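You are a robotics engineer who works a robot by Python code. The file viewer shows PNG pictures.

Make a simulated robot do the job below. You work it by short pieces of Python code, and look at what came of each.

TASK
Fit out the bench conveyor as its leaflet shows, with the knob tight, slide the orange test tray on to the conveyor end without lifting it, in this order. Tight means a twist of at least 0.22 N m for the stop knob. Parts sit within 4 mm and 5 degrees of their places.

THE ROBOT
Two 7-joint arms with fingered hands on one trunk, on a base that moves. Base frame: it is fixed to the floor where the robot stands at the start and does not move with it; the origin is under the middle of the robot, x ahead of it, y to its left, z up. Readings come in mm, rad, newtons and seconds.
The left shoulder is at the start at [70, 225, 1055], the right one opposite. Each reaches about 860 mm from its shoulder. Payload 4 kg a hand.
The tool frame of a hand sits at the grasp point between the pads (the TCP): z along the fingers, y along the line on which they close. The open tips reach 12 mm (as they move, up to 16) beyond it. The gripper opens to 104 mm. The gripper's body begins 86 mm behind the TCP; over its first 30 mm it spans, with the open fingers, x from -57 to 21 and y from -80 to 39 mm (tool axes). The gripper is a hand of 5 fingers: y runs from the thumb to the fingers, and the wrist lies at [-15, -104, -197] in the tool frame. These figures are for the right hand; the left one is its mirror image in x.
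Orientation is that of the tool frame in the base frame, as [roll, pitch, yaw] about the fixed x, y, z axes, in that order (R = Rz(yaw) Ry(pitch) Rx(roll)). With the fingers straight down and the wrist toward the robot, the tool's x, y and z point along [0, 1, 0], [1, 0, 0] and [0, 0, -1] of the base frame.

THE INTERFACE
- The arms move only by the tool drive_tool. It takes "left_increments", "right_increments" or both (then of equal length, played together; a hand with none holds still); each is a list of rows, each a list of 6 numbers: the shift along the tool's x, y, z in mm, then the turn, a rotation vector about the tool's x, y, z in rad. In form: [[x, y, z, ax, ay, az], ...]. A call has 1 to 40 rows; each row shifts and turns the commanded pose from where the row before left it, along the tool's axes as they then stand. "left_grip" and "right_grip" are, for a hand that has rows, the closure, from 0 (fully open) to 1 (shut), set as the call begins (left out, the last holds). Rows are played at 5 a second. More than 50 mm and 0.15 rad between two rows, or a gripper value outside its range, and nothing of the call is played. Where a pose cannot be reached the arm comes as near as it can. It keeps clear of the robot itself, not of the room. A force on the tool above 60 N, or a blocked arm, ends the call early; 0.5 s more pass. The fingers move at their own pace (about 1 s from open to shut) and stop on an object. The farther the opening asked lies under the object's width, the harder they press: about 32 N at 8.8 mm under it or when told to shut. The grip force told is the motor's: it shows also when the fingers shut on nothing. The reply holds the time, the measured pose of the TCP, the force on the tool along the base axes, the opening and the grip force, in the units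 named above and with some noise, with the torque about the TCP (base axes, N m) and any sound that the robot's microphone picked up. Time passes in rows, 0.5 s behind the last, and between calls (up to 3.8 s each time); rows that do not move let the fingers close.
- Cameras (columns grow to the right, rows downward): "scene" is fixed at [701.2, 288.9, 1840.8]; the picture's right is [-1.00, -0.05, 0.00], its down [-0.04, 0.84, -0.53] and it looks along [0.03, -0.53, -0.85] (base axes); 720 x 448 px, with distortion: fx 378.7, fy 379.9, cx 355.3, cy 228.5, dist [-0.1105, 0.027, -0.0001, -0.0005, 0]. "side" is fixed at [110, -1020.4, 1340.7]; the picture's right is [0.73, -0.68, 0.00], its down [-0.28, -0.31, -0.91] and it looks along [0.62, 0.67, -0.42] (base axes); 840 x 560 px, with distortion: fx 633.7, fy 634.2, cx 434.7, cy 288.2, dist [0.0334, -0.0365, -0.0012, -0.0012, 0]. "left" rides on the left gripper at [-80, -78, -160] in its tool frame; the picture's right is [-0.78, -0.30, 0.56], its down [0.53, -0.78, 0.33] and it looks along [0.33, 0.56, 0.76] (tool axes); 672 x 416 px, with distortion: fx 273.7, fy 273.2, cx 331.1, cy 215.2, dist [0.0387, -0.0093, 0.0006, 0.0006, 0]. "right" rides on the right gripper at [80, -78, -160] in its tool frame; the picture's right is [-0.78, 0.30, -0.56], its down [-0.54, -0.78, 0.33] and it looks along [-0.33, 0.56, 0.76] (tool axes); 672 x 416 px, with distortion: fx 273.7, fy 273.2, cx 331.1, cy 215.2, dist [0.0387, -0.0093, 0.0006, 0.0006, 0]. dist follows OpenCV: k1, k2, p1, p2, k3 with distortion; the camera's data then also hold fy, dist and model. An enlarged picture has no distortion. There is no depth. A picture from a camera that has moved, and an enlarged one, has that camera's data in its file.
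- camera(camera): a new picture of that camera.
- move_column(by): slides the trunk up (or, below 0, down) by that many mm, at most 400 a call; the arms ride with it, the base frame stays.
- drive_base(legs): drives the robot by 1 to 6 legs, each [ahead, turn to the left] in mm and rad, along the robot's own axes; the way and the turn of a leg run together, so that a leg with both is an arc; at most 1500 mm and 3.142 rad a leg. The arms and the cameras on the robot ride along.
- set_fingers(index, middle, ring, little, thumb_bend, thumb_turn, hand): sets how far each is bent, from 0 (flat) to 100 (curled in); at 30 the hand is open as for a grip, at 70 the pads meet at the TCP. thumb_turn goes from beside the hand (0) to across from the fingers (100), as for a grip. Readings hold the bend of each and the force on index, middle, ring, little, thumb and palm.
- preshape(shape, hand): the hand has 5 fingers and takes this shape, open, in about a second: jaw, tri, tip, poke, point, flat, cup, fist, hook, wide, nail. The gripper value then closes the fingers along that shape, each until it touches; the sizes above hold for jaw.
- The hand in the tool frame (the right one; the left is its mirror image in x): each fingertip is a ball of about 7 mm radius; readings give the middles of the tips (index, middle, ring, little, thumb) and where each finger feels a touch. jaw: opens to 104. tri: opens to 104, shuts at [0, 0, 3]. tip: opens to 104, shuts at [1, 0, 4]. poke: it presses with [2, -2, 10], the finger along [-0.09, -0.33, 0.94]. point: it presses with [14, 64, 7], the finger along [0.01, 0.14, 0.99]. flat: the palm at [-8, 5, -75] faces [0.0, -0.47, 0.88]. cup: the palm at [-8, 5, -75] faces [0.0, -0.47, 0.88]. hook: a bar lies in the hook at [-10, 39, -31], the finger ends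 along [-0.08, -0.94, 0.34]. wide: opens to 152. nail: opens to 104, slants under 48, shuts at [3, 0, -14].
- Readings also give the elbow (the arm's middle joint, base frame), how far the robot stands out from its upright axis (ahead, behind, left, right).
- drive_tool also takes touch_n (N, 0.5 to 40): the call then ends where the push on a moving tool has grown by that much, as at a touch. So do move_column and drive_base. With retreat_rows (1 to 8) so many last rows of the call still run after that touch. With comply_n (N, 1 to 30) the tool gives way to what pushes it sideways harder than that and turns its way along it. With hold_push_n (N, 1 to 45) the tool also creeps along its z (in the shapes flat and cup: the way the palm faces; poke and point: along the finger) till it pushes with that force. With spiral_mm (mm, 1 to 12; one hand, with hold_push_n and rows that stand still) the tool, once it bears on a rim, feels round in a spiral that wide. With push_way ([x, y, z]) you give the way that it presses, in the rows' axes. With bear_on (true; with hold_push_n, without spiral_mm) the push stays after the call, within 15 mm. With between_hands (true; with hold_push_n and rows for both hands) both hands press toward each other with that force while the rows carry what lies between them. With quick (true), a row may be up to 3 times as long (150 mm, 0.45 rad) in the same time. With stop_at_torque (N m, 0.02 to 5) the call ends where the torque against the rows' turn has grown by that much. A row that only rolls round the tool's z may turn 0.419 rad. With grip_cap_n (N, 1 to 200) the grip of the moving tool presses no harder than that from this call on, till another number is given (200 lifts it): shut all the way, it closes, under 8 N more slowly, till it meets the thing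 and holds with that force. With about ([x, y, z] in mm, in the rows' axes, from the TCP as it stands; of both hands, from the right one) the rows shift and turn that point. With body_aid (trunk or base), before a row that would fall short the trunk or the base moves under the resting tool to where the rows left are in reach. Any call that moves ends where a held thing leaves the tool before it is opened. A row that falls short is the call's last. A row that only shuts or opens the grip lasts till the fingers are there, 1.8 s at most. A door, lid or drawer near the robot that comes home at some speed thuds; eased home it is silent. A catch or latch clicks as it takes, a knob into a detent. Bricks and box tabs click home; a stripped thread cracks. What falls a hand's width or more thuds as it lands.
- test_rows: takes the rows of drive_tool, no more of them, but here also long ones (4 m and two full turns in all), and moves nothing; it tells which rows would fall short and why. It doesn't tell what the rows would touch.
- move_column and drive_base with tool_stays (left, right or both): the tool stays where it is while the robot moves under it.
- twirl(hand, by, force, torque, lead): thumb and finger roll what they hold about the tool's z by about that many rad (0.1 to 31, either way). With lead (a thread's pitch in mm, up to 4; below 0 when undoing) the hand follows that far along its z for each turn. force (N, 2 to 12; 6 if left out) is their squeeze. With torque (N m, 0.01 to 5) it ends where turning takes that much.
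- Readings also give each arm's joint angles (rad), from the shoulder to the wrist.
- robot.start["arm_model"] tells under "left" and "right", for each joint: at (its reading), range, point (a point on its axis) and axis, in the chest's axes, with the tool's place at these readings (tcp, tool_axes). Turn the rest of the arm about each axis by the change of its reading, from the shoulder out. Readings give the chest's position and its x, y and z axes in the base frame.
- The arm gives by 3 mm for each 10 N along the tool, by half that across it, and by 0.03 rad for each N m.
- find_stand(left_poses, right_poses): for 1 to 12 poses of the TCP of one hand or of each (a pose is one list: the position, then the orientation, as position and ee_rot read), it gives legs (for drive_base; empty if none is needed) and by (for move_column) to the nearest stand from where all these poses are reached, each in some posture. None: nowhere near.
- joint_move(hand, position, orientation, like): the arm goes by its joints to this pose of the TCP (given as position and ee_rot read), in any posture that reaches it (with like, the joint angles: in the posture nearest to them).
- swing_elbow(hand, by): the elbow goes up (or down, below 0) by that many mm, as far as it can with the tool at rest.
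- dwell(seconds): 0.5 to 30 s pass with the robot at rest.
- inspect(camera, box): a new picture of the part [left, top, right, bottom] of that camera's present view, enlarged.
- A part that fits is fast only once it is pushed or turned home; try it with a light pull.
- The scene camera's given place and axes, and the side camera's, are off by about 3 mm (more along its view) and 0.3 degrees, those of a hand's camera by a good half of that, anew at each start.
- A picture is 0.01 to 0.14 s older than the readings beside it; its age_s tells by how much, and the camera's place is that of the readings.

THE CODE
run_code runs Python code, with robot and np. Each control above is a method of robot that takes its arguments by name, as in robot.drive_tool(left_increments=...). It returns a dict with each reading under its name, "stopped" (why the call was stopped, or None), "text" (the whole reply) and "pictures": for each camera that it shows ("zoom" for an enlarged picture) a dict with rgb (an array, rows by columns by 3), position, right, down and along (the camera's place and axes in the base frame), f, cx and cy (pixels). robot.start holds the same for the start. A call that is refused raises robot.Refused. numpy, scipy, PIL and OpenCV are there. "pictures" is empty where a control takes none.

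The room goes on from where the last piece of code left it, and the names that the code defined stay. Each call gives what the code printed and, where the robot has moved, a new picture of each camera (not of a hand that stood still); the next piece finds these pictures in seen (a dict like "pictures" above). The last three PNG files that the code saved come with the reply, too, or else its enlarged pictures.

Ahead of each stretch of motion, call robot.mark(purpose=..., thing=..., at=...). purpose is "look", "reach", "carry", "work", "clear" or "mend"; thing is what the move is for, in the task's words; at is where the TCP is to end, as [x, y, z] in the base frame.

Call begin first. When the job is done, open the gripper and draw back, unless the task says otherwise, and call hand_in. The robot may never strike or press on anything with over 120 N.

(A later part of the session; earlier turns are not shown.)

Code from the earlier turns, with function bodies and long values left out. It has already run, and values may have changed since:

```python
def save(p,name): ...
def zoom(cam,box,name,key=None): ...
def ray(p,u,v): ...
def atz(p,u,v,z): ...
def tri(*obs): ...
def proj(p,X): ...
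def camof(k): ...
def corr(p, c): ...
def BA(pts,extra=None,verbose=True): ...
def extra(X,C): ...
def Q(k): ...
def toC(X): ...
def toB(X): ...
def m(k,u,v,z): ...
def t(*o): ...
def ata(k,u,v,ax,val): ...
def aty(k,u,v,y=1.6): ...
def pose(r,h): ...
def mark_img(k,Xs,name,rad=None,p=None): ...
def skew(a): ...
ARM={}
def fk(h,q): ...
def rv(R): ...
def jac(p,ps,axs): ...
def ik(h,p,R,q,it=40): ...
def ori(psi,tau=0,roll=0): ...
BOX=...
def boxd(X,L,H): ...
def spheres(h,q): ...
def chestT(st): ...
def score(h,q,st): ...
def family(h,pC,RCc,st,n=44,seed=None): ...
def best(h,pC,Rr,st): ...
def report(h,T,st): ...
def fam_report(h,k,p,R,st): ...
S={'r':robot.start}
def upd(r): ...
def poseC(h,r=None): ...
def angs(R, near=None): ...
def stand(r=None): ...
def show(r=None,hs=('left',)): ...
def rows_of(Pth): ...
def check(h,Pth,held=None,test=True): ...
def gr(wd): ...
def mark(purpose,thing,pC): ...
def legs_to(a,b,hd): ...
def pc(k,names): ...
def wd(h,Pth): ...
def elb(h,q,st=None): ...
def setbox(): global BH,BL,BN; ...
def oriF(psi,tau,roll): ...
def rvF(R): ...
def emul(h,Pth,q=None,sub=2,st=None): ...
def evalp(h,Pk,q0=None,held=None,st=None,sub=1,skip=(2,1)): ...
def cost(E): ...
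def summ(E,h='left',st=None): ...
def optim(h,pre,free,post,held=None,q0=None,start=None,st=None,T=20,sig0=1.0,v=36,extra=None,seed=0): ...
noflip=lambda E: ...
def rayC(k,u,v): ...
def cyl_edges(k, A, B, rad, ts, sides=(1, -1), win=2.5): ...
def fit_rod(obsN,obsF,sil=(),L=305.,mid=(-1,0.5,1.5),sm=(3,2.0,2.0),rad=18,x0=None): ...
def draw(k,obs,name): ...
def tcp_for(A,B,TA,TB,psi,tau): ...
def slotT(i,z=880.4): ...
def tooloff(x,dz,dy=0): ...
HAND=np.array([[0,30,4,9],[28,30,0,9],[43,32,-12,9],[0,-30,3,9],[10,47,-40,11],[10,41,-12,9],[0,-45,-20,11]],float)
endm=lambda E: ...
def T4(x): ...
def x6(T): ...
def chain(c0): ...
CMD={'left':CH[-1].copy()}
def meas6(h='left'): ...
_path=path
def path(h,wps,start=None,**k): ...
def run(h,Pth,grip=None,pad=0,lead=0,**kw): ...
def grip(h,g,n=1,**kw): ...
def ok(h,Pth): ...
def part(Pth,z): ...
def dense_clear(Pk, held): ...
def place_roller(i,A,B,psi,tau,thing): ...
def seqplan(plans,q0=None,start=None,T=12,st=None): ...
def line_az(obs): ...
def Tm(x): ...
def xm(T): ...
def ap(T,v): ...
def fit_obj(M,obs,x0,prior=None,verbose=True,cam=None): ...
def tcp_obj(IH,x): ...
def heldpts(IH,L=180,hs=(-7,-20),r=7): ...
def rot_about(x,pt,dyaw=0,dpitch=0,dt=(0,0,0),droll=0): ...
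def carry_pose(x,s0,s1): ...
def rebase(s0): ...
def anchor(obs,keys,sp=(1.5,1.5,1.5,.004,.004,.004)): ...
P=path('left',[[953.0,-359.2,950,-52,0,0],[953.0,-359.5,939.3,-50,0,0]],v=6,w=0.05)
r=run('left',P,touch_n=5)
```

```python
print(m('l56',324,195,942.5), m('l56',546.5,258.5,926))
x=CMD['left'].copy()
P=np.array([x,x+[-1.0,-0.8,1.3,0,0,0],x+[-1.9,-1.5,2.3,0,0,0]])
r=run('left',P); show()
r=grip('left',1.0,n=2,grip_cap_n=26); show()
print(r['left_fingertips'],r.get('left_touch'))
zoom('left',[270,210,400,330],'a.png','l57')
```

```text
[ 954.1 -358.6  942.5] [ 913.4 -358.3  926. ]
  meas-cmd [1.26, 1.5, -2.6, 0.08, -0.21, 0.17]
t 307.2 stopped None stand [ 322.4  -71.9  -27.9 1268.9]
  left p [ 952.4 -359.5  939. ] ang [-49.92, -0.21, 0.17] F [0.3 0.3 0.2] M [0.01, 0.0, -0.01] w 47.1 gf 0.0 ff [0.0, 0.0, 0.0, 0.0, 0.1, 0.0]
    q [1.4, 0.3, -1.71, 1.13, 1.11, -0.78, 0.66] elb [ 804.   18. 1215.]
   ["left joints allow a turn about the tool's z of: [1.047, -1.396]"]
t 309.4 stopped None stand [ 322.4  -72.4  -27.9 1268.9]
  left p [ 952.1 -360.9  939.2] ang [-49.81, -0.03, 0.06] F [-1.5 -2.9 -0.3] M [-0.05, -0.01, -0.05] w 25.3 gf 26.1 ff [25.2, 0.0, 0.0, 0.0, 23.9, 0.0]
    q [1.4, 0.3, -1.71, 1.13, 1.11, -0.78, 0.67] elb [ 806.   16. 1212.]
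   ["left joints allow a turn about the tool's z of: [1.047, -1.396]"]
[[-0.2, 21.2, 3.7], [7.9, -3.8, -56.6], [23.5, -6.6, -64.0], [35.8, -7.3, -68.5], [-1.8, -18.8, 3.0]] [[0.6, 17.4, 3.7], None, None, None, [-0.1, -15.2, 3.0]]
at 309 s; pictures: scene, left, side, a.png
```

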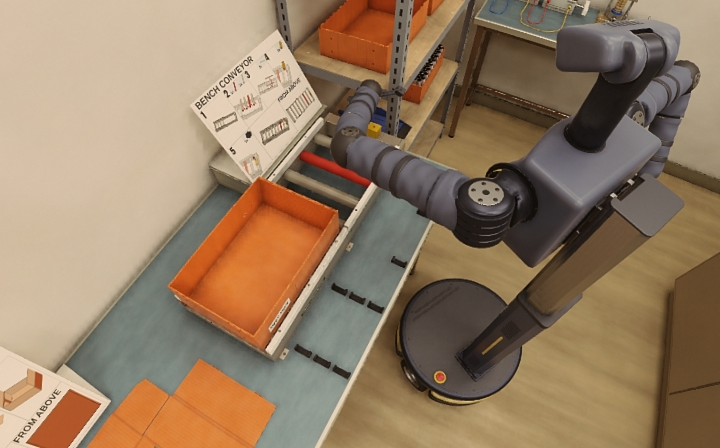

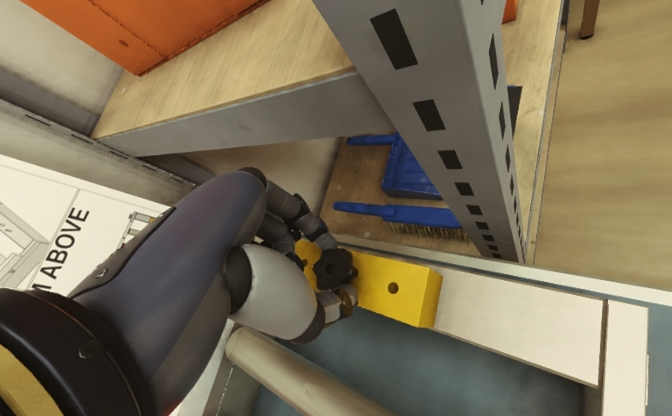

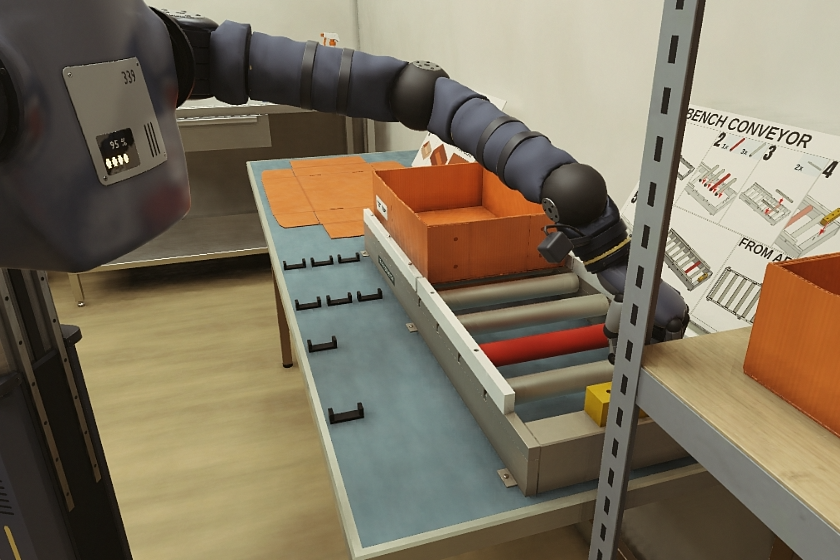

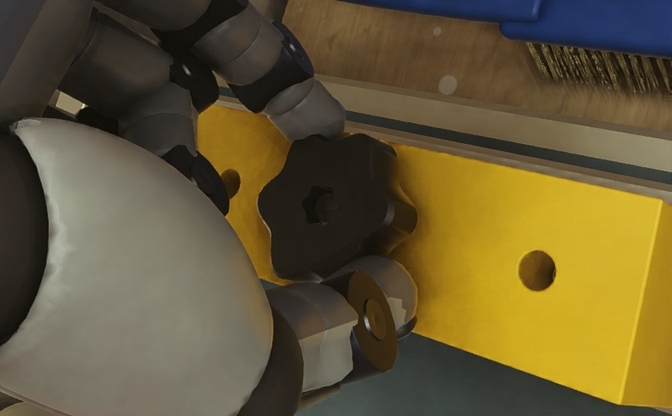

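```python
mark('work','stop knob',[952.1,-360.9,939])
rows=[[0,0,0,0,0,0.04]]*21
r=upd(robot.drive_tool(left_increments=rows,stop_at_torque=0.28,about=[0,1.1,0])); show()
print(r['left_moment'],r['left_fingertips'],r.get('left_touch'))
zoom('left',[270,210,400,330],'a.png','l58')
```

```text
t 314.6 stopped stopped in row 13 (left hand): the torque grew by the amount asked; the commanded pose is now the measured one stand [ 321.2  -72.3  -27.9 1271. ]
  left p [ 948.8 -360.2  938.5] ang [-76.51, 0.03, -0.11] F [-6.1 -0.7 -0.1] M [-0.04, 0.01, 0.3] w 24.3 gf 26.4 ff [23.7, 0.0, 0.0, 0.0, 27.4, 0.0]
    q [1.33, 0.3, -1.56, 0.96, 1.57, -0.76, -0.25] elb [ 804.   17. 1193.]
   ["left joints allow a turn about the tool's z of: [0.524, -1.92]", 'stopped in row 13 (left hand): the torque grew by the amount asked; the commanded pose is now the measured one']
[-0.03, 0.03, 0.3] [[0.2, 18.9, 3.2], [8.1, -2.5, -59.5], [24.8, -4.4, -66.3], [36.6, -5.6, -70.7], [1.6, -19.6, 1.9]] [[0.5, 17.6, 2.3], None, None, None, [2.0, -15.9, 1.8]]
at 315 s; pictures: scene, left, side, a.png
```

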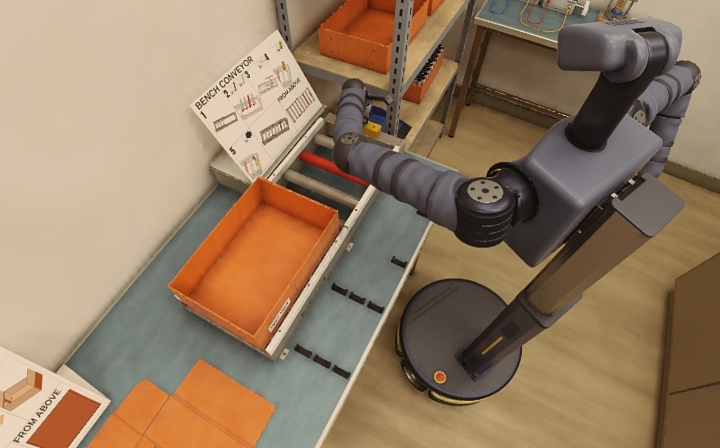

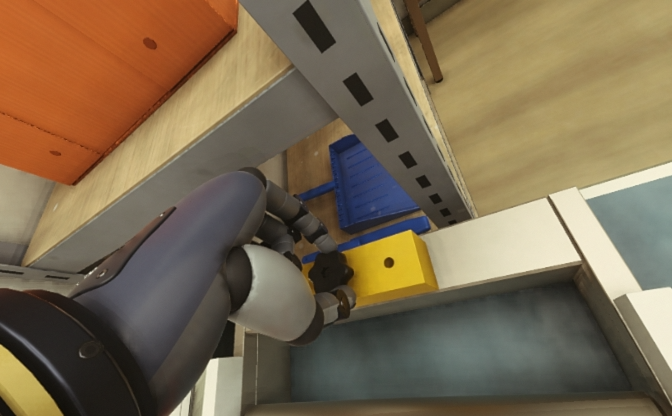

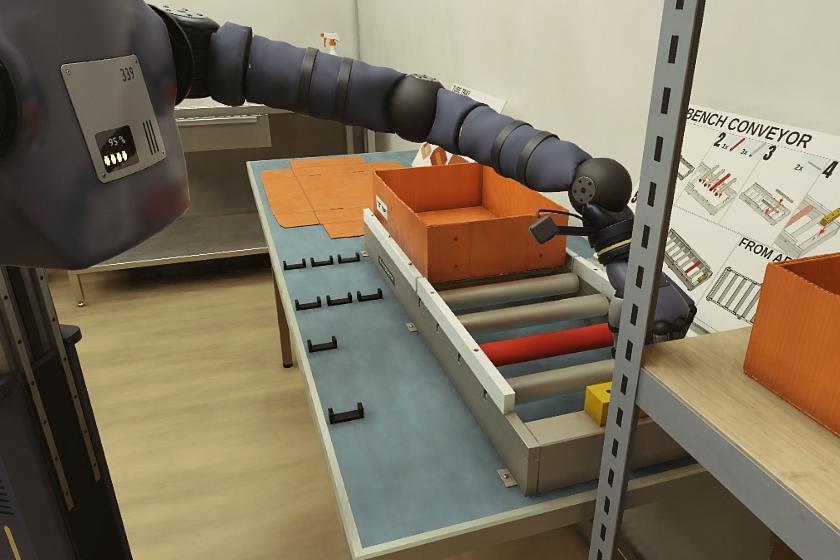

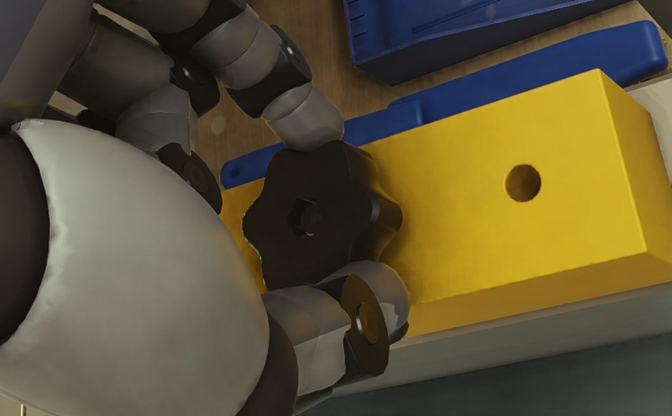

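```python
r=upd(robot.dwell(seconds=0.5)); show(); print(r['left_moment'],r.get('left_mean force'))
def lobes(k,c,uvs,z=942.5):
    c=m(k,*c,z);print(k,c,[round(float(np.degrees(np.arctan2(*(m(k,*uv,z)-c)[1::-1]))),1) for uv in uvs])
lobes('l54',(376,205),[(314,207),(441,207)])
lobes('l56',(324,195),[(262,197),(393,193)])
lobes('l57',(319,205),[(257,198),(386,208)])
lobes('l58',(305,217),[(243,228),(371,205)])
```

```text
t 315.1 stopped None stand [ 321.2  -72.3  -27.9 1270.9]
  left p [ 948.8 -360.3  938.5] ang [-76.51, 0.03, -0.11] F [-5.5 -1.1  0.5] M [-0.05, 0.01, 0.33] w 24.3 gf 26.0 ff [23.7, 0.0, 0.0, 0.1, 27.4, 0.1]
    q [1.33, 0.3, -1.56, 0.96, 1.57, -0.76, -0.25] elb [ 804.   17. 1193.]
[-0.04, 0.03, 0.33] [-4.57, 2.2, -0.06]
l54 [ 952.4 -358.9  942.5] [8.8, -174.2]
l56 [ 954.1 -358.6  942.5] [13.2, -166.9]
l57 [ 952.9 -358.8  942.5] [6.9, -169.9]
l58 [ 952.5 -356.2  942.5] [-5.8, 174.4]
at 315 s; pictures: scene, side
```

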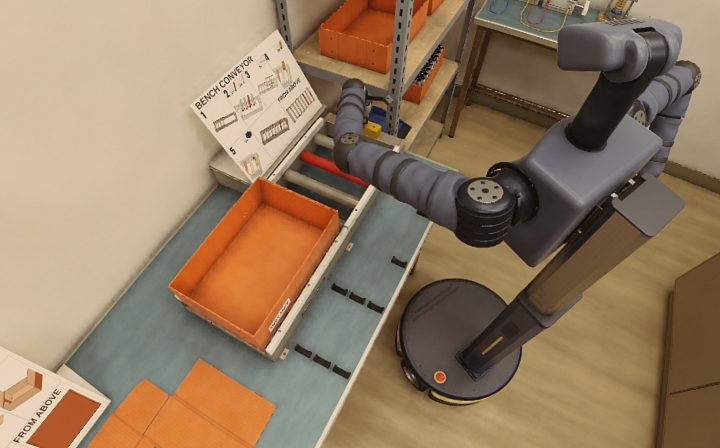

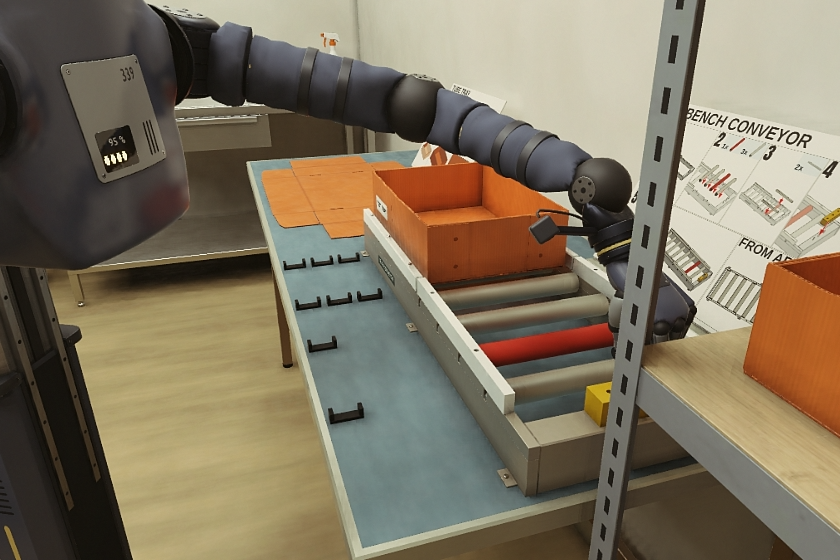

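```python
print(BOX); print(HAND if np.size(HAND)<200 else np.shape(HAND))
zoom('scene',[150,150,380,370],'a.png','s53')
zoom('side',[340,140,640,340],'b.png','d57')
```

```text
{'bench': ([595, -405, 750], [1320, 1430, 823.5]), 'tray': ([823, 57.5, 898], [1084, 448, 1004]), 'wallN': ([798, -382, 820], [813, 460, 893]), 'wallF': ([1094, -382, 820], [1109, 460, 893]), 'railN': ([798, -322, 820], [813, 460, 921]), 'end': ([798, -382, 820], [1109, -333, 893]), 'post': ([860, -470, 0], [900, -427, 2000]), 'shelf': ([860, -1300, 985], [1300, -430, 1032]), 'sbox': ([940, -900, 1030], [1210, -500, 1145]), 'wall': ([1318, -1500, 0], [1400, 1500, 2500]), 'ledge': ([1119, -388, 820], [1320, 48, 915]), 'leaf0': ([1126.0, -378, 915], [1320, 45, 941]), 'leaf1': ([1141.4, -378, 941], [1320, 45, 967]), 'leaf2': ([1156.8, -378, 967], [1320, 45, 993]), 'leaf3': ([1172.2, -378, 993], [1320, 45, 1019]), 'leaf4': ([1187.6, -378, 1019], [1320, 45, 1045]), 'leaf5': ([1203.0, -378, 1045], [1320, 45, 1071]), 'leaf6': ([1218.4, -378, 1071], [1320, 45, 1097]), 'leaf7': ([1233.8, -378, 1097], [1320, 45, 1123]), 'leaf8': ([1249.2, -378, 1123], [1320, 45, 1149]), 'leaf9': ([1264.6, -378, 1149], [1320, 45, 1175]), 'pinN1': ([802, -24, 890], [809, -17, 912]), 'pinN2': ([802, -214, 890], [809, -207, 912]), 'pinF1': ([1098, -24, 890], [1105, -17, 912]), 'pinF2': ([1098, -214, 890], [1105, -207, 912]), 'rol1': ([815, 6, 862], [1093, 42, 898.5]), 'rol2': ([815, -89, 862], [1093, -53, 898.5]), 'rol4': ([815, -279, 862], [1093, -243, 898.5]), 'stud': ([949, -365, 890], [958, -356, 942]), 'rol3': ([815, -184, 862], [1093, -148, 898.5]), 'railF': ([1094, -322, 820], [1109, 460, 921]), 'stop': ([894, -379, 890], [1014, -342, 927])}
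[[  0.  30.   4.   9.]
 [ 28.  30.   0.   9.]
 [ 43.  32. -12.   9.]
 [  0. -30.   3.   9.]
 [ 10.  47. -40.  11.]
 [ 10.  41. -12.   9.]
 [  0. -45. -20.  11.]]
at 315 s; pictures: a.png, b.png
```

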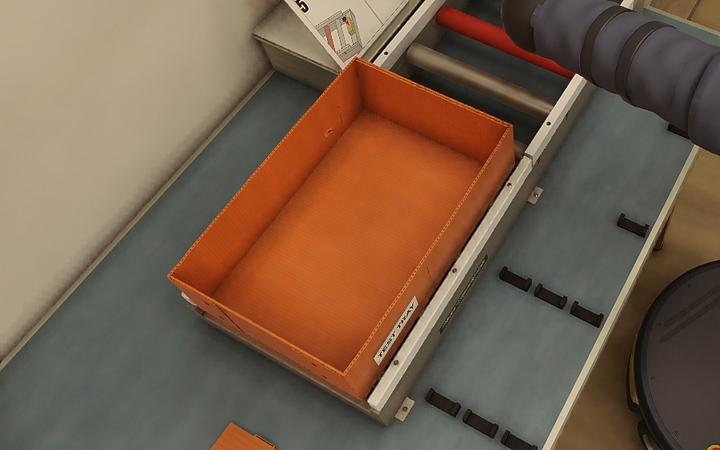

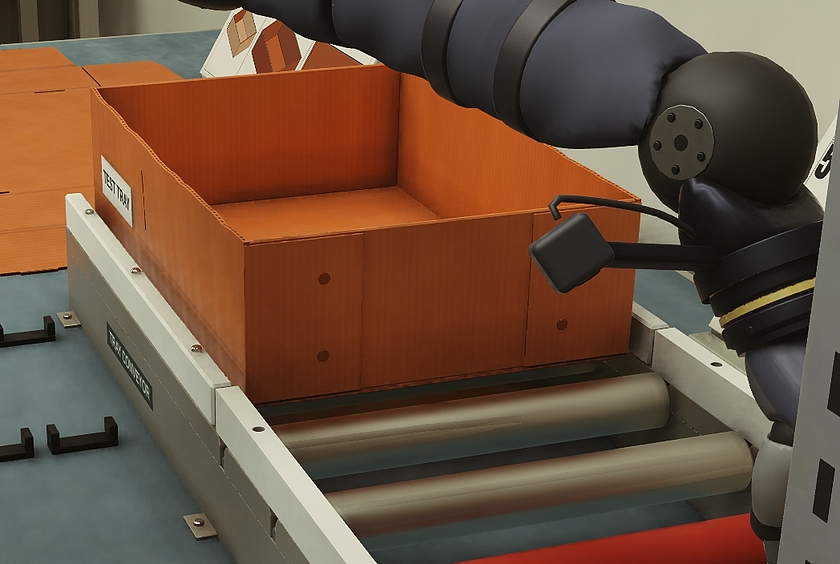

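```python
print('FN',t(('s53',512,124),('d57',245,243)))
print('FF',t(('s53',355,57),('d57',641,199)))
print('RN',t(('s53',345,375),('d57',91,88)))
print('RF',m('s53',167,276,1004))
print('bottom',m('d57',246,403,898),m('d57',629,351,898))
print('floor',m('s53',362,110,902),m('s53',484,165,902))
print(S['r']['left_fingertips'])
st=stand();c,Rc=chestT(st);print(c, ARM['left'].keys())
```

```text
FN (array([ 824.7,   54. , 1004.9]), [0.2, 0.2])
FF (array([1086. ,   55.7, 1004.2]), [0.3, 0.3])
RN (array([ 824.8,  443.3, 1005. ]), [0.0, 0.0])
RF [1086.9  444.6 1004. ]
bottom [827.4  63.5 898. ] [1091.3   62.3  898. ]
floor [1082.8   78.3  902. ] [863.6  77.3 902. ]
[[0.2, 18.9, 3.2], [8.1, -2.5, -59.5], [24.8, -4.4, -66.3], [36.6, -5.6, -70.7], [1.6, -19.6, 1.9]]
[ 321.2  -72.3 1270.9] dict_keys(['q0', 'lo', 'hi', 'pt', 'ax', 'K', 'K2', 'tcp', 'R'])
at 315 s; pictures: none, as the robot has not moved
```

```python
BOX.pop('tray',None)
BOX['tF']=([823,53,898],[1087,62,1005]);BOX['tN']=([823,53,898],[830,446,1005]);BOX['tX']=([1080,53,898],[1088,446,1005]);BOX['tR']=([823,438,898],[1087,446,1005])
BOX['stud']=([936,-376,926],[971,-341,943]);setbox()
HT=np.array([[0,58,3,8],[0,55,-25,10],[0,45,-50,12],[0,-59,2,8],[0,-58,-25,11],[0,-48,-60,16],[20,8,-55,24],[42,10,-55,20]],float)
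HH=np.array([[0,31,4,8],[0,41,-12,9],[0,47,-40,11],[0,-31,3,8],[0,-42,-22,11],[0,-45,-60,16],[20,8,-55,24],[42,10,-55,20]],float)
x0=meas6();CMD['left']=x0.copy()
def tipat(a,b,z,psi,tau): return np.r_[np.array([a,b,z])-ori(psi,tau)@np.array([0,58.5,3.5]),psi,tau,0]
for psi in (-40,-55,-70,-85):
  for tau in (8,15):
    zt=902+8+8+118*np.sin(np.radians(tau))
    xa=tipat(955,92,1062,psi,tau);xb=tipat(955,88,zt,psi,tau)
    P1=path('left',[x0+[0,1,22,0,0,0],[946,-320,995,-72,3,0],[xa[0],-60,1056,(psi*2-70)/3,tau,0],xa],v=40)
    E1=evalp('left',P1,held=HH)
    P2=path('left',[xb],start=xa,v=25);E2=evalp('left',P2,E1['qs'][-1],HT)
    xc=tipat(955,-331,zt,psi,tau)
    P3=path('left',[xc],start=xb,v=20);qs,er=emul('left',P3,E2['qs'][-1])
    mg=np.minimum(qs-ARM['left']['lo'],ARM['left']['hi']-qs)
    print(psi,tau,round(zt));summ(E1);summ(E2);print('   push err',er.max().round(1),'lim',mg.min().round(2),np.unravel_index(mg.argmin(),mg.shape),qs[-1].round(2),'dq',np.abs(np.diff(qs,axis=0)).max().round(2))
```

```text
-40 8 934
 n 17 err 0.5 lim 0.38 j 4 row 13 room 44 self 170 held 37 dqmax 0.19 qend [1.51, 1.85, -1.63, 2.08, 1.5, -0.67, 0.03] elb [ 575.  413. 1274.] cost 6.8
 n 9 err 0.8 lim 0.43 j 4 row 1 room 24 self 263 held 99 dqmax 0.07 qend [1.39, 1.71, -1.95, 1.96, 1.11, -0.28, 0.31] elb [ 618.  398. 1268.] cost 5.5
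   push err 0.4 lim 0.47 (np.int64(8), np.int64(3)) [ 1.4  0.5 -1.8  1.6  0.6 -0.9  1.4] dq 0.14
-40 15 949
 n 17 err 0.4 lim 0.34 j 4 row 13 room 44 self 170 held 31 dqmax 0.2 qend [1.38, 1.9, -1.62, 2.11, 1.5, -0.43, -0.0] elb [ 560.  416. 1287.] cost 6.9
 n 8 err 0.4 lim 0.41 j 4 row 1 room 16 self 259 held 20 dqmax 0.15 qend [1.5, 1.76, -2.09, 1.98, 0.89, -0.14, 0.48] elb [ 602.  404. 1264.] cost 8.9
   push err 0.9 lim 0.01 (np.int64(6), np.int64(2)) [ 1.6  0.5 -2.2  1.7  0.4 -0.8  1.8] dq 0.21
-55 8 934
 n 17 err 0.7 lim 0.51 j 4 row 12 room 44 self 170 held 37 dqmax 0.19 qend [1.5, 1.8, -1.62, 1.9, 1.94, -0.75, -0.57] elb [ 590.  408. 1274.] cost 6.8
 n 9 err 0.7 lim 0.62 j 4 row 1 room 39 self 266 held 99 dqmax 0.06 qend [1.41, 1.67, -1.94, 1.78, 2.15, -0.37, -0.89] elb [ 630.  393. 1266.] cost 3.3
   push err 0.6 lim 0.61 (np.int64(9), np.int64(3)) [ 1.3  0.6 -1.7  1.6  0.8 -0.7  0.8] dq 0.18
-55 15 949
 n 17 err 0.4 lim 0.49 j 4 row 11 room 44 self 170 held 31 dqmax 0.19 qend [1.48, 1.85, -1.68, 1.9, 2.13, -0.59, -0.78] elb [ 577.  412. 1275.] cost 7.0
 n 8 err 0.4 lim 0.34 j 5 row 8 room 29 self 263 held 21 dqmax 0.11 qend [1.56, 1.71, -2.11, 1.78, 2.52, -0.33, -1.29] elb [ 615.  399. 1261.] cost 3.7
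   push err 0.7 lim 0.34 (np.int64(0), np.int64(4)) [ 1.2  0.7 -1.6  1.6  0.6 -0.6  1. ] dq 0.37
-70 8 934
 n 17 err 0.7 lim 0.64 j 5 row 17 room 44 self 170 held 39 dqmax 0.18 qend [1.4, 1.71, -1.52, 1.69, 2.23, -0.93, -1.01] elb [ 621.  397. 1276.] cost 6.8
 n 9 err 0.7 lim 0.37 j 5 row 9 room 50 self 269 held 99 dqmax 0.07 qend [1.26, 1.58, -1.77, 1.58, 2.49, -0.64, -1.38] elb [ 655.  379. 1262.] cost 3.3
   push err 0.3 lim 0.37 (np.int64(0), np.int64(4)) [ 1.5  0.6 -1.9  1.4  1.3 -0.4  0.2] dq 0.1
-70 15 949
 n 17 err 0.8 lim 0.41 j 5 row 17 room 44 self 170 held 33 dqmax 0.18 qend [1.31, 1.73, -1.53, 1.67, 2.46, -0.84, -1.23] elb [ 613.  400. 1281.] cost 6.9
 n 8 err 0.4 lim 0.09 j 5 row 8 room 44 self 268 held 21 dqmax 0.09 qend [1.22, 1.6, -1.78, 1.55, 2.77, -0.65, -1.65] elb [ 650.  382. 1264.] cost 4.2
   push err 0.7 lim 0.07 (np.int64(23), np.int64(2)) [ 1.8  0.5 -2.5  1.5  2.3  0.1 -0.3] dq 0.1
-85 8 934
 n 17 err 0.7 lim 0.52 j 5 row 17 room 44 self 170 held 38 dqmax 0.19 qend [1.29, 1.57, -1.4, 1.46, 2.34, -1.17, -1.3] elb [ 659.  377. 1269.] cost 6.8
 n 9 err 0.6 lim 0.33 j 5 row 9 room 56 self 266 held 99 dqmax 0.05 qend [1.1, 1.46, -1.56, 1.35, 2.53, -0.94, -1.61] elb [ 685.  358. 1245.] cost 3.3
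   push err 0.2 lim 0.33 (np.int64(0), np.int64(4)) [ 1.4  0.6 -1.7  1.2  2.  -0.5 -0.7] dq 0.06
-85 15 949
 n 17 err 0.7 lim 0.34 j 5 row 17 room 44 self 170 held 34 dqmax 0.19 qend [1.16, 1.59, -1.34, 1.42, 2.53, -1.14, -1.46] elb [ 656.  379. 1269.] cost 6.9
 n 8 err 0.7 lim 0.15 j 5 row 8 room 50 self 266 held 21 dqmax 0.06 qend [0.99, 1.46, -1.48, 1.3, 2.71, -0.99, -1.76] elb [ 682.  360. 1242.] cost 3.4
   push err 0.2 lim 0.15 (np.int64(0), np.int64(4)) [ 1.3  0.7 -1.7  1.3  2.1 -0.5 -0.8] dq 0.05
at 315 s; pictures: none, as the robot has not moved
```

```python
psi,tau,zt=-78,8,938
x0=meas6();CMD['left']=x0.copy()
xl=np.array([948,-338,985,-76.5,0,0.])
PA=path('left',[x0+[0.5,1,16,0,0,0],xl],v=20,ramp=2)
xa=tipat(955,84,1050,psi,tau);xb=tipat(955,90,zt,psi,tau)
PB=path('left',[[945,-220,1035,-77,3,0],[xa[0],20,1062,psi,tau,0],xa,tipat(955,93,990,psi,tau),xb],start=xl,v=42)
EA=evalp('left',PA,held=HH);summ(EA);EB=evalp('left',PB,EA['qs'][-1],HT);summ(EB);dc=dense_clear(PB,HT)
print(ok('left',np.vstack([PA,PB[1:]])),PB.round().tolist())
```

```text
n 5 err 0.5 lim 0.7 j 2 row 1 room 44 self 170 held 99 dqmax 0.06 qend [1.41, 0.4, -1.56, 1.12, 1.56, -0.82, -0.17] elb [ 812.   48. 1220.] cost 1.9
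 n 18 err 0.7 lim 0.34 j 5 row 18 room 55 self 183 held 23 dqmax 0.14 qend [1.13, 1.53, -1.61, 1.46, 2.52, -0.81, -1.51] elb [ 669.  370. 1256.] cost 7.1
 dense [(22, 'tF'), (21, 'tF')]
True [[948.0, -338.0, 985.0, -76.0, 0.0, 0.0], [948.0, -332.0, 988.0, -77.0, 0.0, 0.0], [947.0, -314.0, 998.0, -77.0, 1.0, 0.0], [946.0, -284.0, 1013.0, -77.0, 1.0, 0.0], [945.0, -247.0, 1028.0, -77.0, 2.0, 0.0], [945.0, -207.0, 1037.0, -77.0, 3.0, 0.0], [944.0, -167.0, 1044.0, -77.0, 4.0, 0.0], [944.0, -127.0, 1051.0, -77.0, 5.0, 0.0], [943.0, -87.0, 1056.0, -78.0, 7.0, 0.0], [943.0, -47.0, 1059.0, -78.0, 7.0, 0.0], [943.0, -7.0, 1062.0, -78.0, 8.0, 0.0], [943.0, 34.0, 1062.0, -78.0, 8.0, 0.0], [943.0, 74.0, 1059.0, -78.0, 8.0, 0.0], [943.0, 115.0, 1054.0, -78.0, 8.0, 0.0], [943.0, 145.0, 1034.0, -78.0, 8.0, 0.0], [943.0, 150.0, 994.0, -78.0, 8.0, 0.0], [943.0, 150.0, 960.0, -78.0, 8.0, 0.0], [943.0, 148.0, 940.0, -78.0, 8.0, 0.0], [943.0, 147.0, 933.0, -78.0, 8.0, 0.0]]
at 315 s; pictures: scene, side
```

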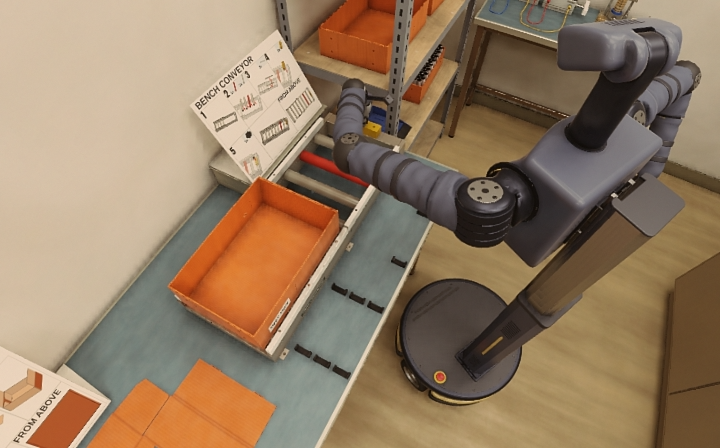

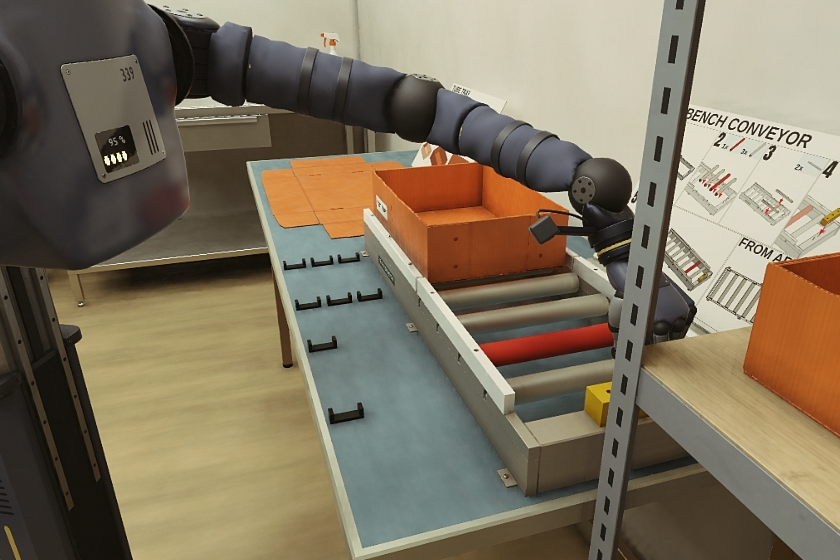

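```python
mark('clear','stop knob',xl)
r=run('left',PA,grip=gr(48),lead=3); show()
zoom('left',[270,190,460,350],'a.png','l59')
```

```text
meas-cmd [1.4, -0.32, 0.3, -0.01, 0.03, 0.0]
t 318.3 stopped None stand [ 323.   -72.9  -27.9 1271. ]
  left p [ 949.4 -338.3  985.3] ang [-76.51, 0.03, 0.0] F [ 0.   0.2 -0.1] M [-0.02, -0.01, 0.03] w 48.9 gf 0.1 ff [0.0, 0.1, 0.0, 0.1, 0.1, 0.1]
    q [1.4, 0.4, -1.54, 1.12, 1.55, -0.83, -0.18] elb [ 811.   48. 1216.]
   ["left joints allow a turn about the tool's z of: [0.698, -2.094]"]
at 318 s; pictures: scene, left, side, a.png
```

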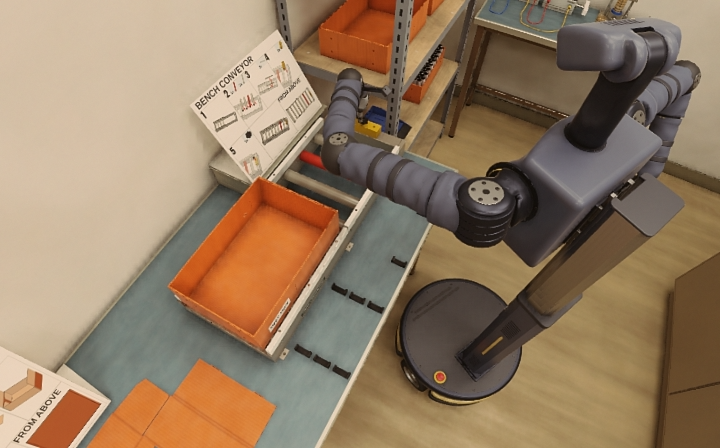

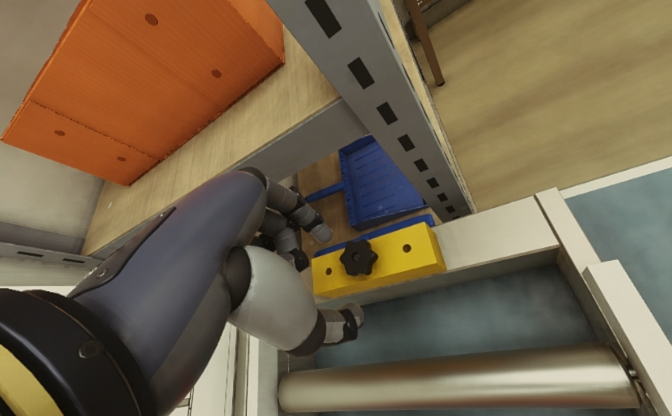

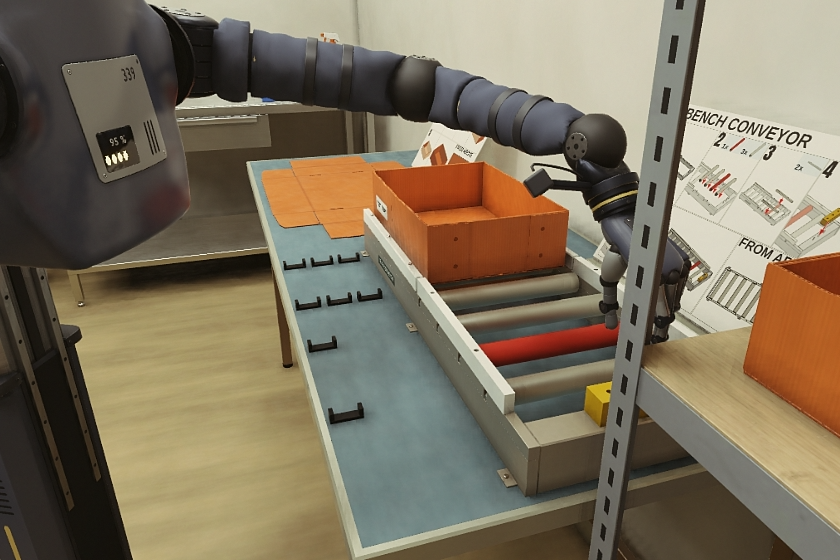

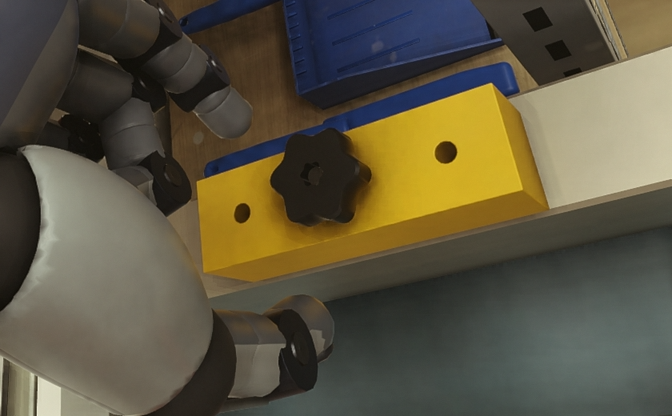

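```python
print(m('l59',271,181,942.5)-m('l59',313,174,942.5))
zoom('scene',[180,20,340,190],'a.png','s54')
zoom('side',[640,90,840,350],'b.png','d58')
zoom('side',[400,250,680,500],'c.png','d59')
```

```text
[16.2 -2.1  0. ]
at 318 s; pictures: a.png, b.png, c.png
```

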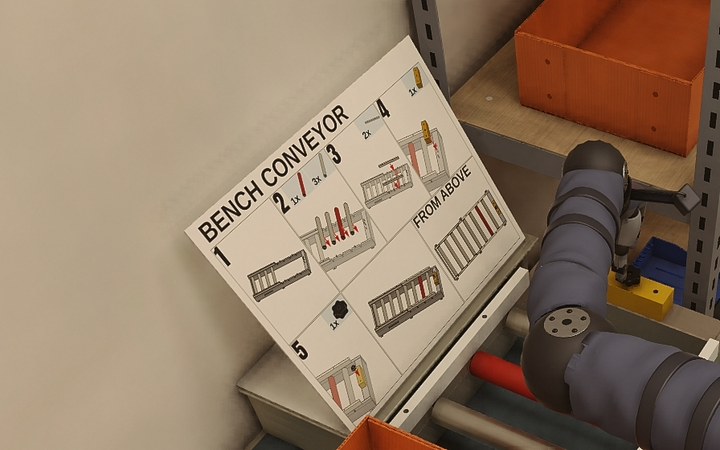

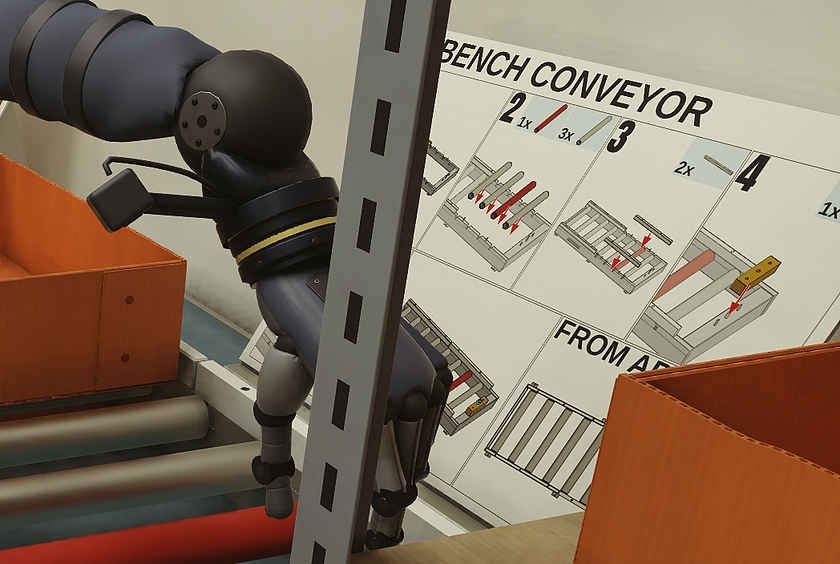

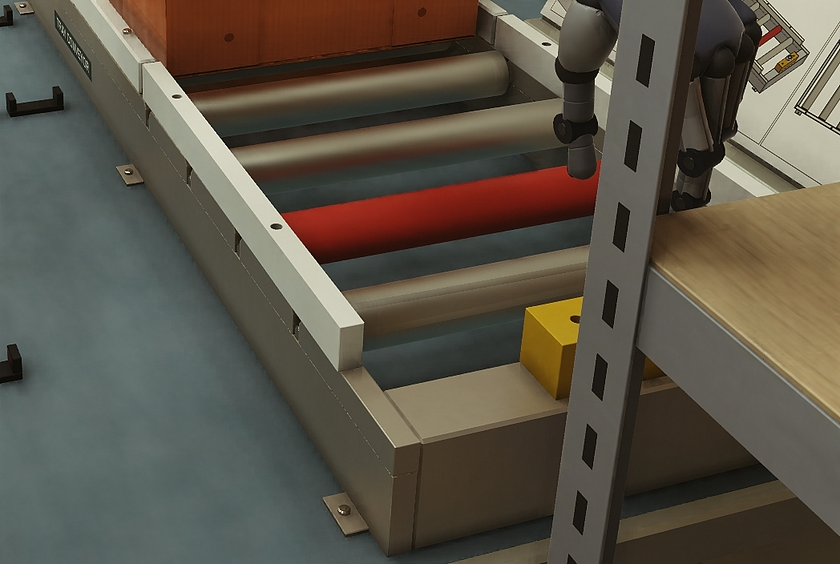

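```python
mark('reach','orange test tray',xb)
r=run('left',PB,grip=0.0); show(); print(r['left_fingertips'])
zoom('left',[200,100,560,400],'a.png','l60')
zoom('scene',[200,130,380,290],'b.png','s55')
```

```text
meas-cmd [2.84, 0.86, 0.38, -0.28, -0.23, 0.0]
t 322.5 stopped None stand [ 323.6  -71.4  -27.9 1266.4]
  left p [945.7 148.  933.7] ang [-78.28, 7.77, 0.0] F [-0.1  0.2 -0.2] M [0.03, -0.04, 0.02] w 104.0 gf 0.0 ff [0.1, 0.0, 0.0, 0.0, 0.1, 0.0]
    q [0.96, 1.52, -1.41, 1.45, 2.49, -0.83, -1.48] elb [ 668.  368. 1250.]
   ["left joints allow a turn about the tool's z of: [2.094, -0.524]"]
[[0.7, 58.9, 1.6], [9.3, -4.2, -47.1], [25.1, -7.1, -54.4], [35.7, -7.9, -61.9], [0.6, -59.1, 2.3]]
at 323 s; pictures: scene, left, side, a.png, b.png
```

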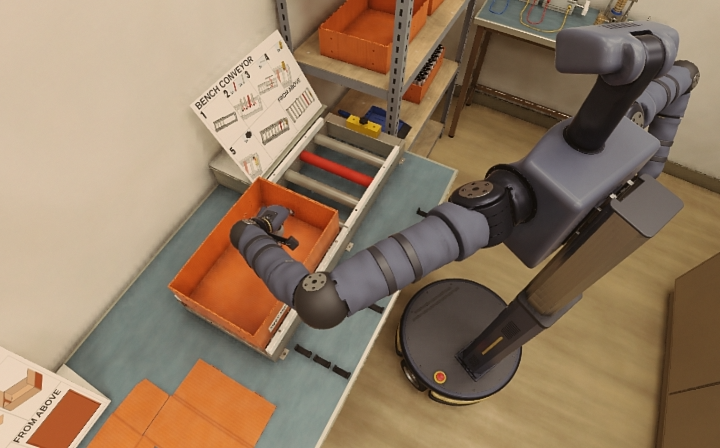

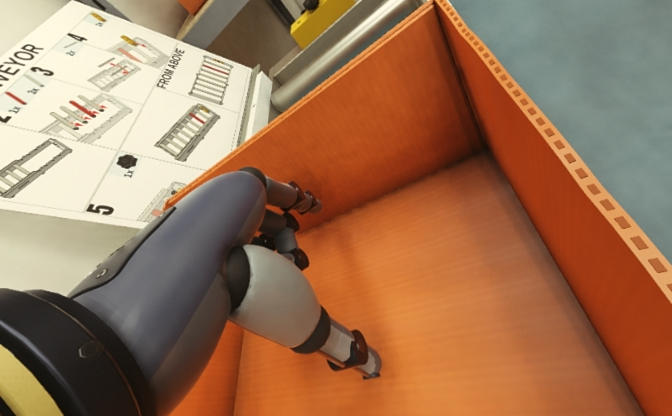

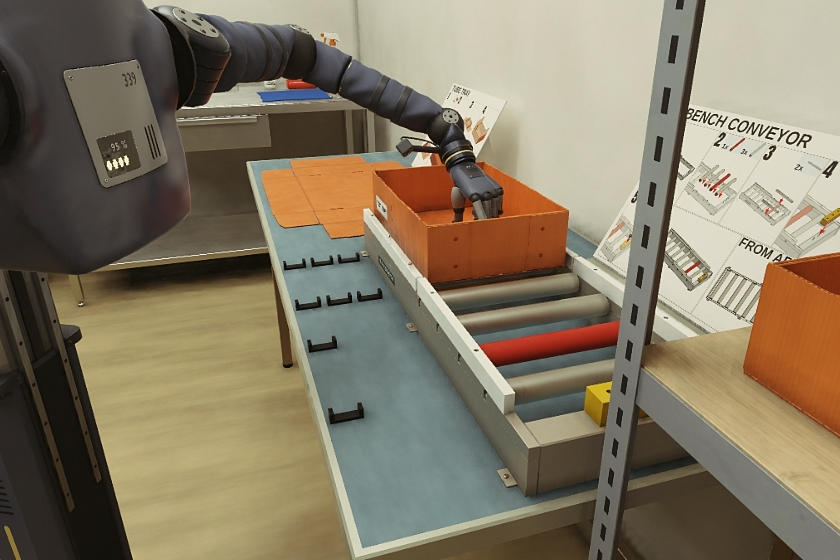

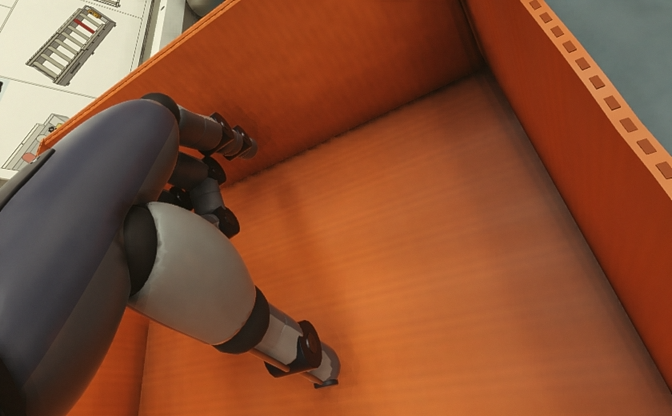

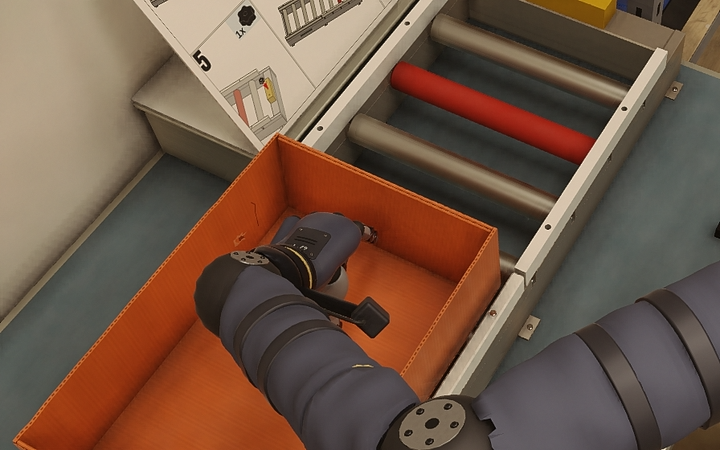

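```python
xs=CMD['left'].copy();xe=xs+[-1,-420,0,0,0,0]
Pall=path('left',[xe],v=20);qs,er=emul('left',Pall);mg=np.minimum(qs-ARM['left']['lo'],ARM['left']['hi']-qs)
print(er.max(),mg.min(),qs[-1].round(2),np.abs(np.diff(qs,axis=0)).max().round(2),ok('left',Pall))
F0=S['r']['left_force']
mark('work','orange test tray',xe)
P=path('left',[xs+[-1,-135,0,0,0,0]],v=5,ramp=1); print(len(P))
r=run('left',P,touch_n=8); show(); print(r['left_fingertips'],r.get('left_touch'))
zoom('scene',[200,100,420,330],'a.png','s56')
zoom('side',[360,150,680,450],'b.png','d60')
```

```text
0.2047017006792895 0.3688539772364994 [ 1.3  0.7 -1.6  1.4  1.6 -0.6 -0.2] 0.07 True
30
  meas-cmd [3.83, -0.58, 1.48, -0.28, -0.23, 0.0]
t 328.8 stopped None stand [ 323.6  -71.4  -27.9 1266.4]
  left p [945.7  11.6 934.8] ang [-78.28, 7.77, 0.0] F [0.3 1.1 0.2] M [0.01, 0.0, 0.0] w 99.0 gf 0.1 ff [0.4, 0.0, 0.0, 0.1, 0.0, 0.0]
    q [1.04, 1.33, -1.4, 1.61, 2.12, -0.66, -1.01] elb [ 713.  333. 1221.]
   ["left joints allow a turn about the tool's z of: [2.443, -0.175]"]
[[-0.2, 57.3, 1.6], [9.3, -4.2, -47.1], [25.1, -7.1, -54.4], [35.7, -7.9, -61.9], [0.6, -59.1, 2.3]] [[-2.9, 64.9, 6.8], None, None, None, None]
at 329 s; pictures: scene, left, side, a.png, b.png
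```

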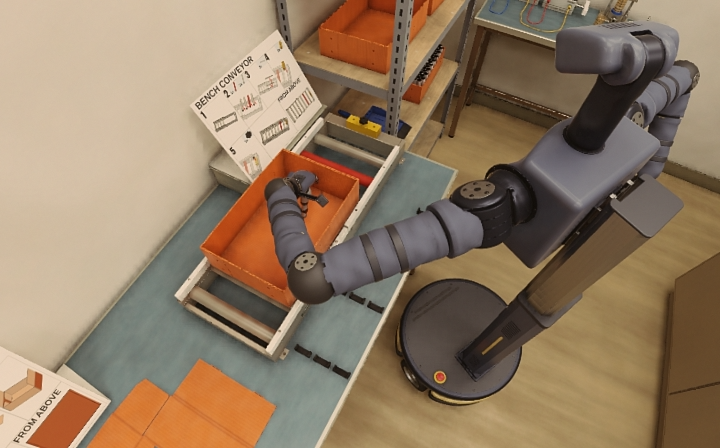

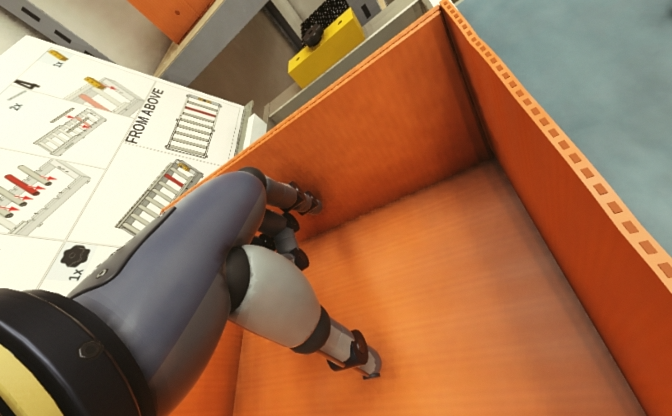

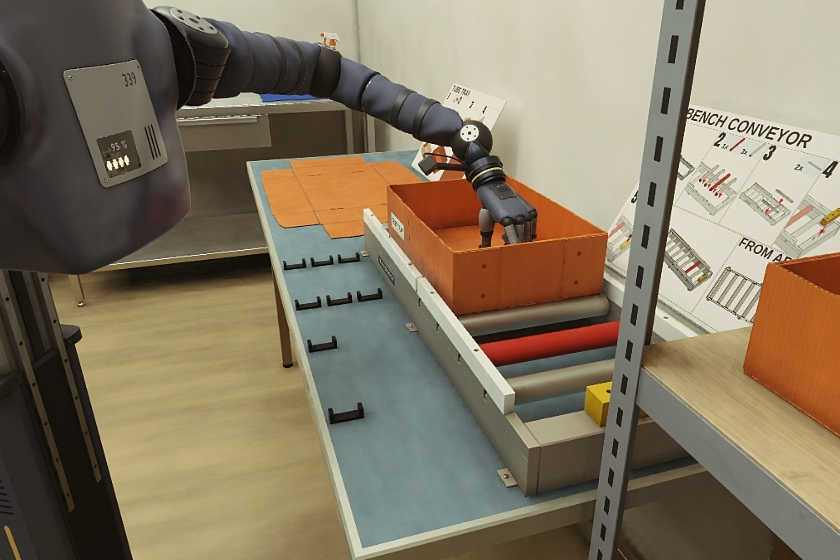

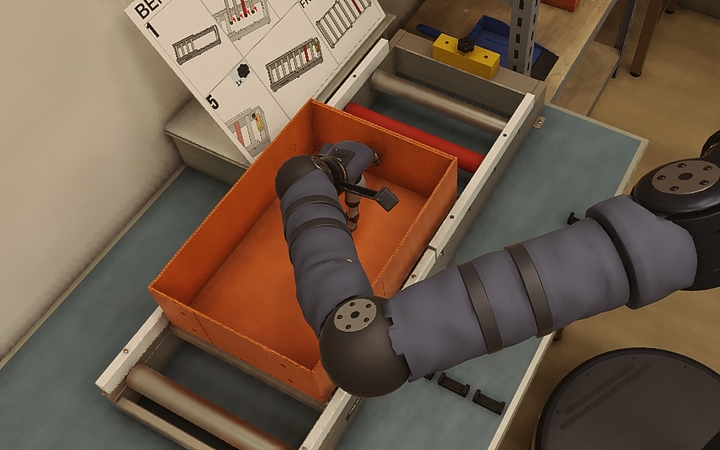

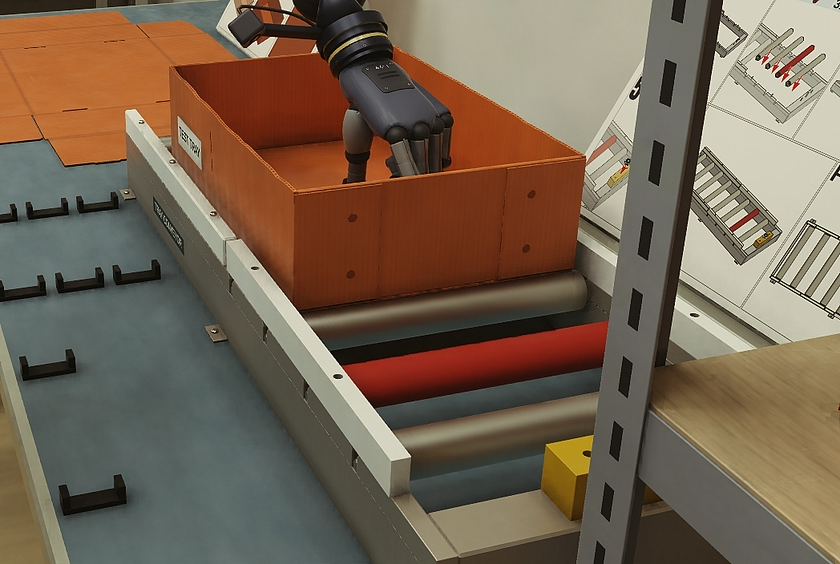

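```python
FN=t(('s56',457,158),('d60',294,192));FF=t(('s56',311,99),('d60',585,155));print(FN,FF)
print('stop',t(('s56',492,68),('d60',544,443)),m('s56',492,68,926.5),m('s56',433,43,926.5),m('d60',544,443,926.5))
print(meas6(),CMD['left'])
```

```text
(array([ 823.7,  -69.7, 1004.6]), [0.2, 0.2]) (array([1084.2,  -69.3, 1004.7]), [0.8, 0.8])
stop (array([ 892. , -341.3,  926.9]), [0.7, 0.7]) [ 891.4 -341.3  926.5] [1015.5 -348.8  926.5] [ 893.3 -340.4  926.5]
[945.7  11.6 934.8 -78.3   7.8   0. ] [941.9  12.1 933.3 -78.    8.    0. ]
at 329 s; pictures: none, as the robot has not moved
```

```python
xs=CMD['left'].copy()
P=path('left',[xs+[-1,-252,-0.5,0,0,0]],v=12,ramp=3); print(len(P))
r=run('left',P); show(); print(r['left_fingertips'],r.get('left_touch'))
zoom('scene',[230,70,450,300],'a.png','s57')
zoom('side',[400,170,720,470],'b.png','d61')
```

```text
26
  meas-cmd [3.63, -0.11, -1.52, -0.28, -0.23, -0.11]
t 334.1 stopped None stand [ 320.9  -71.3  -27.9 1268. ]
  left p [ 944.5 -240.   931.3] ang [-78.28, 7.77, -0.11] F [-0.5  0.6  1.2] M [0.02, 0.03, -0.02] w 94.7 gf 0.2 ff [1.1, 0.0, 0.1, 0.1, 0.0, 0.0]
    q [1.27, 0.73, -1.58, 1.41, 1.61, -0.56, -0.32] elb [ 806.  160. 1192.]
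   ["left joints allow a turn about the tool's z of: [1.396, 0.0]"]
[[-1.1, 45.8, 5.0], [9.3, -4.2, -47.1], [25.1, -7.1, -54.4], [35.7, -7.9, -61.9], [0.6, -59.1, 2.3]] [[-4.1, 53.4, 11.1], None, None, None, None]
at 335 s; pictures: scene, left, side, a.png, b.png
```

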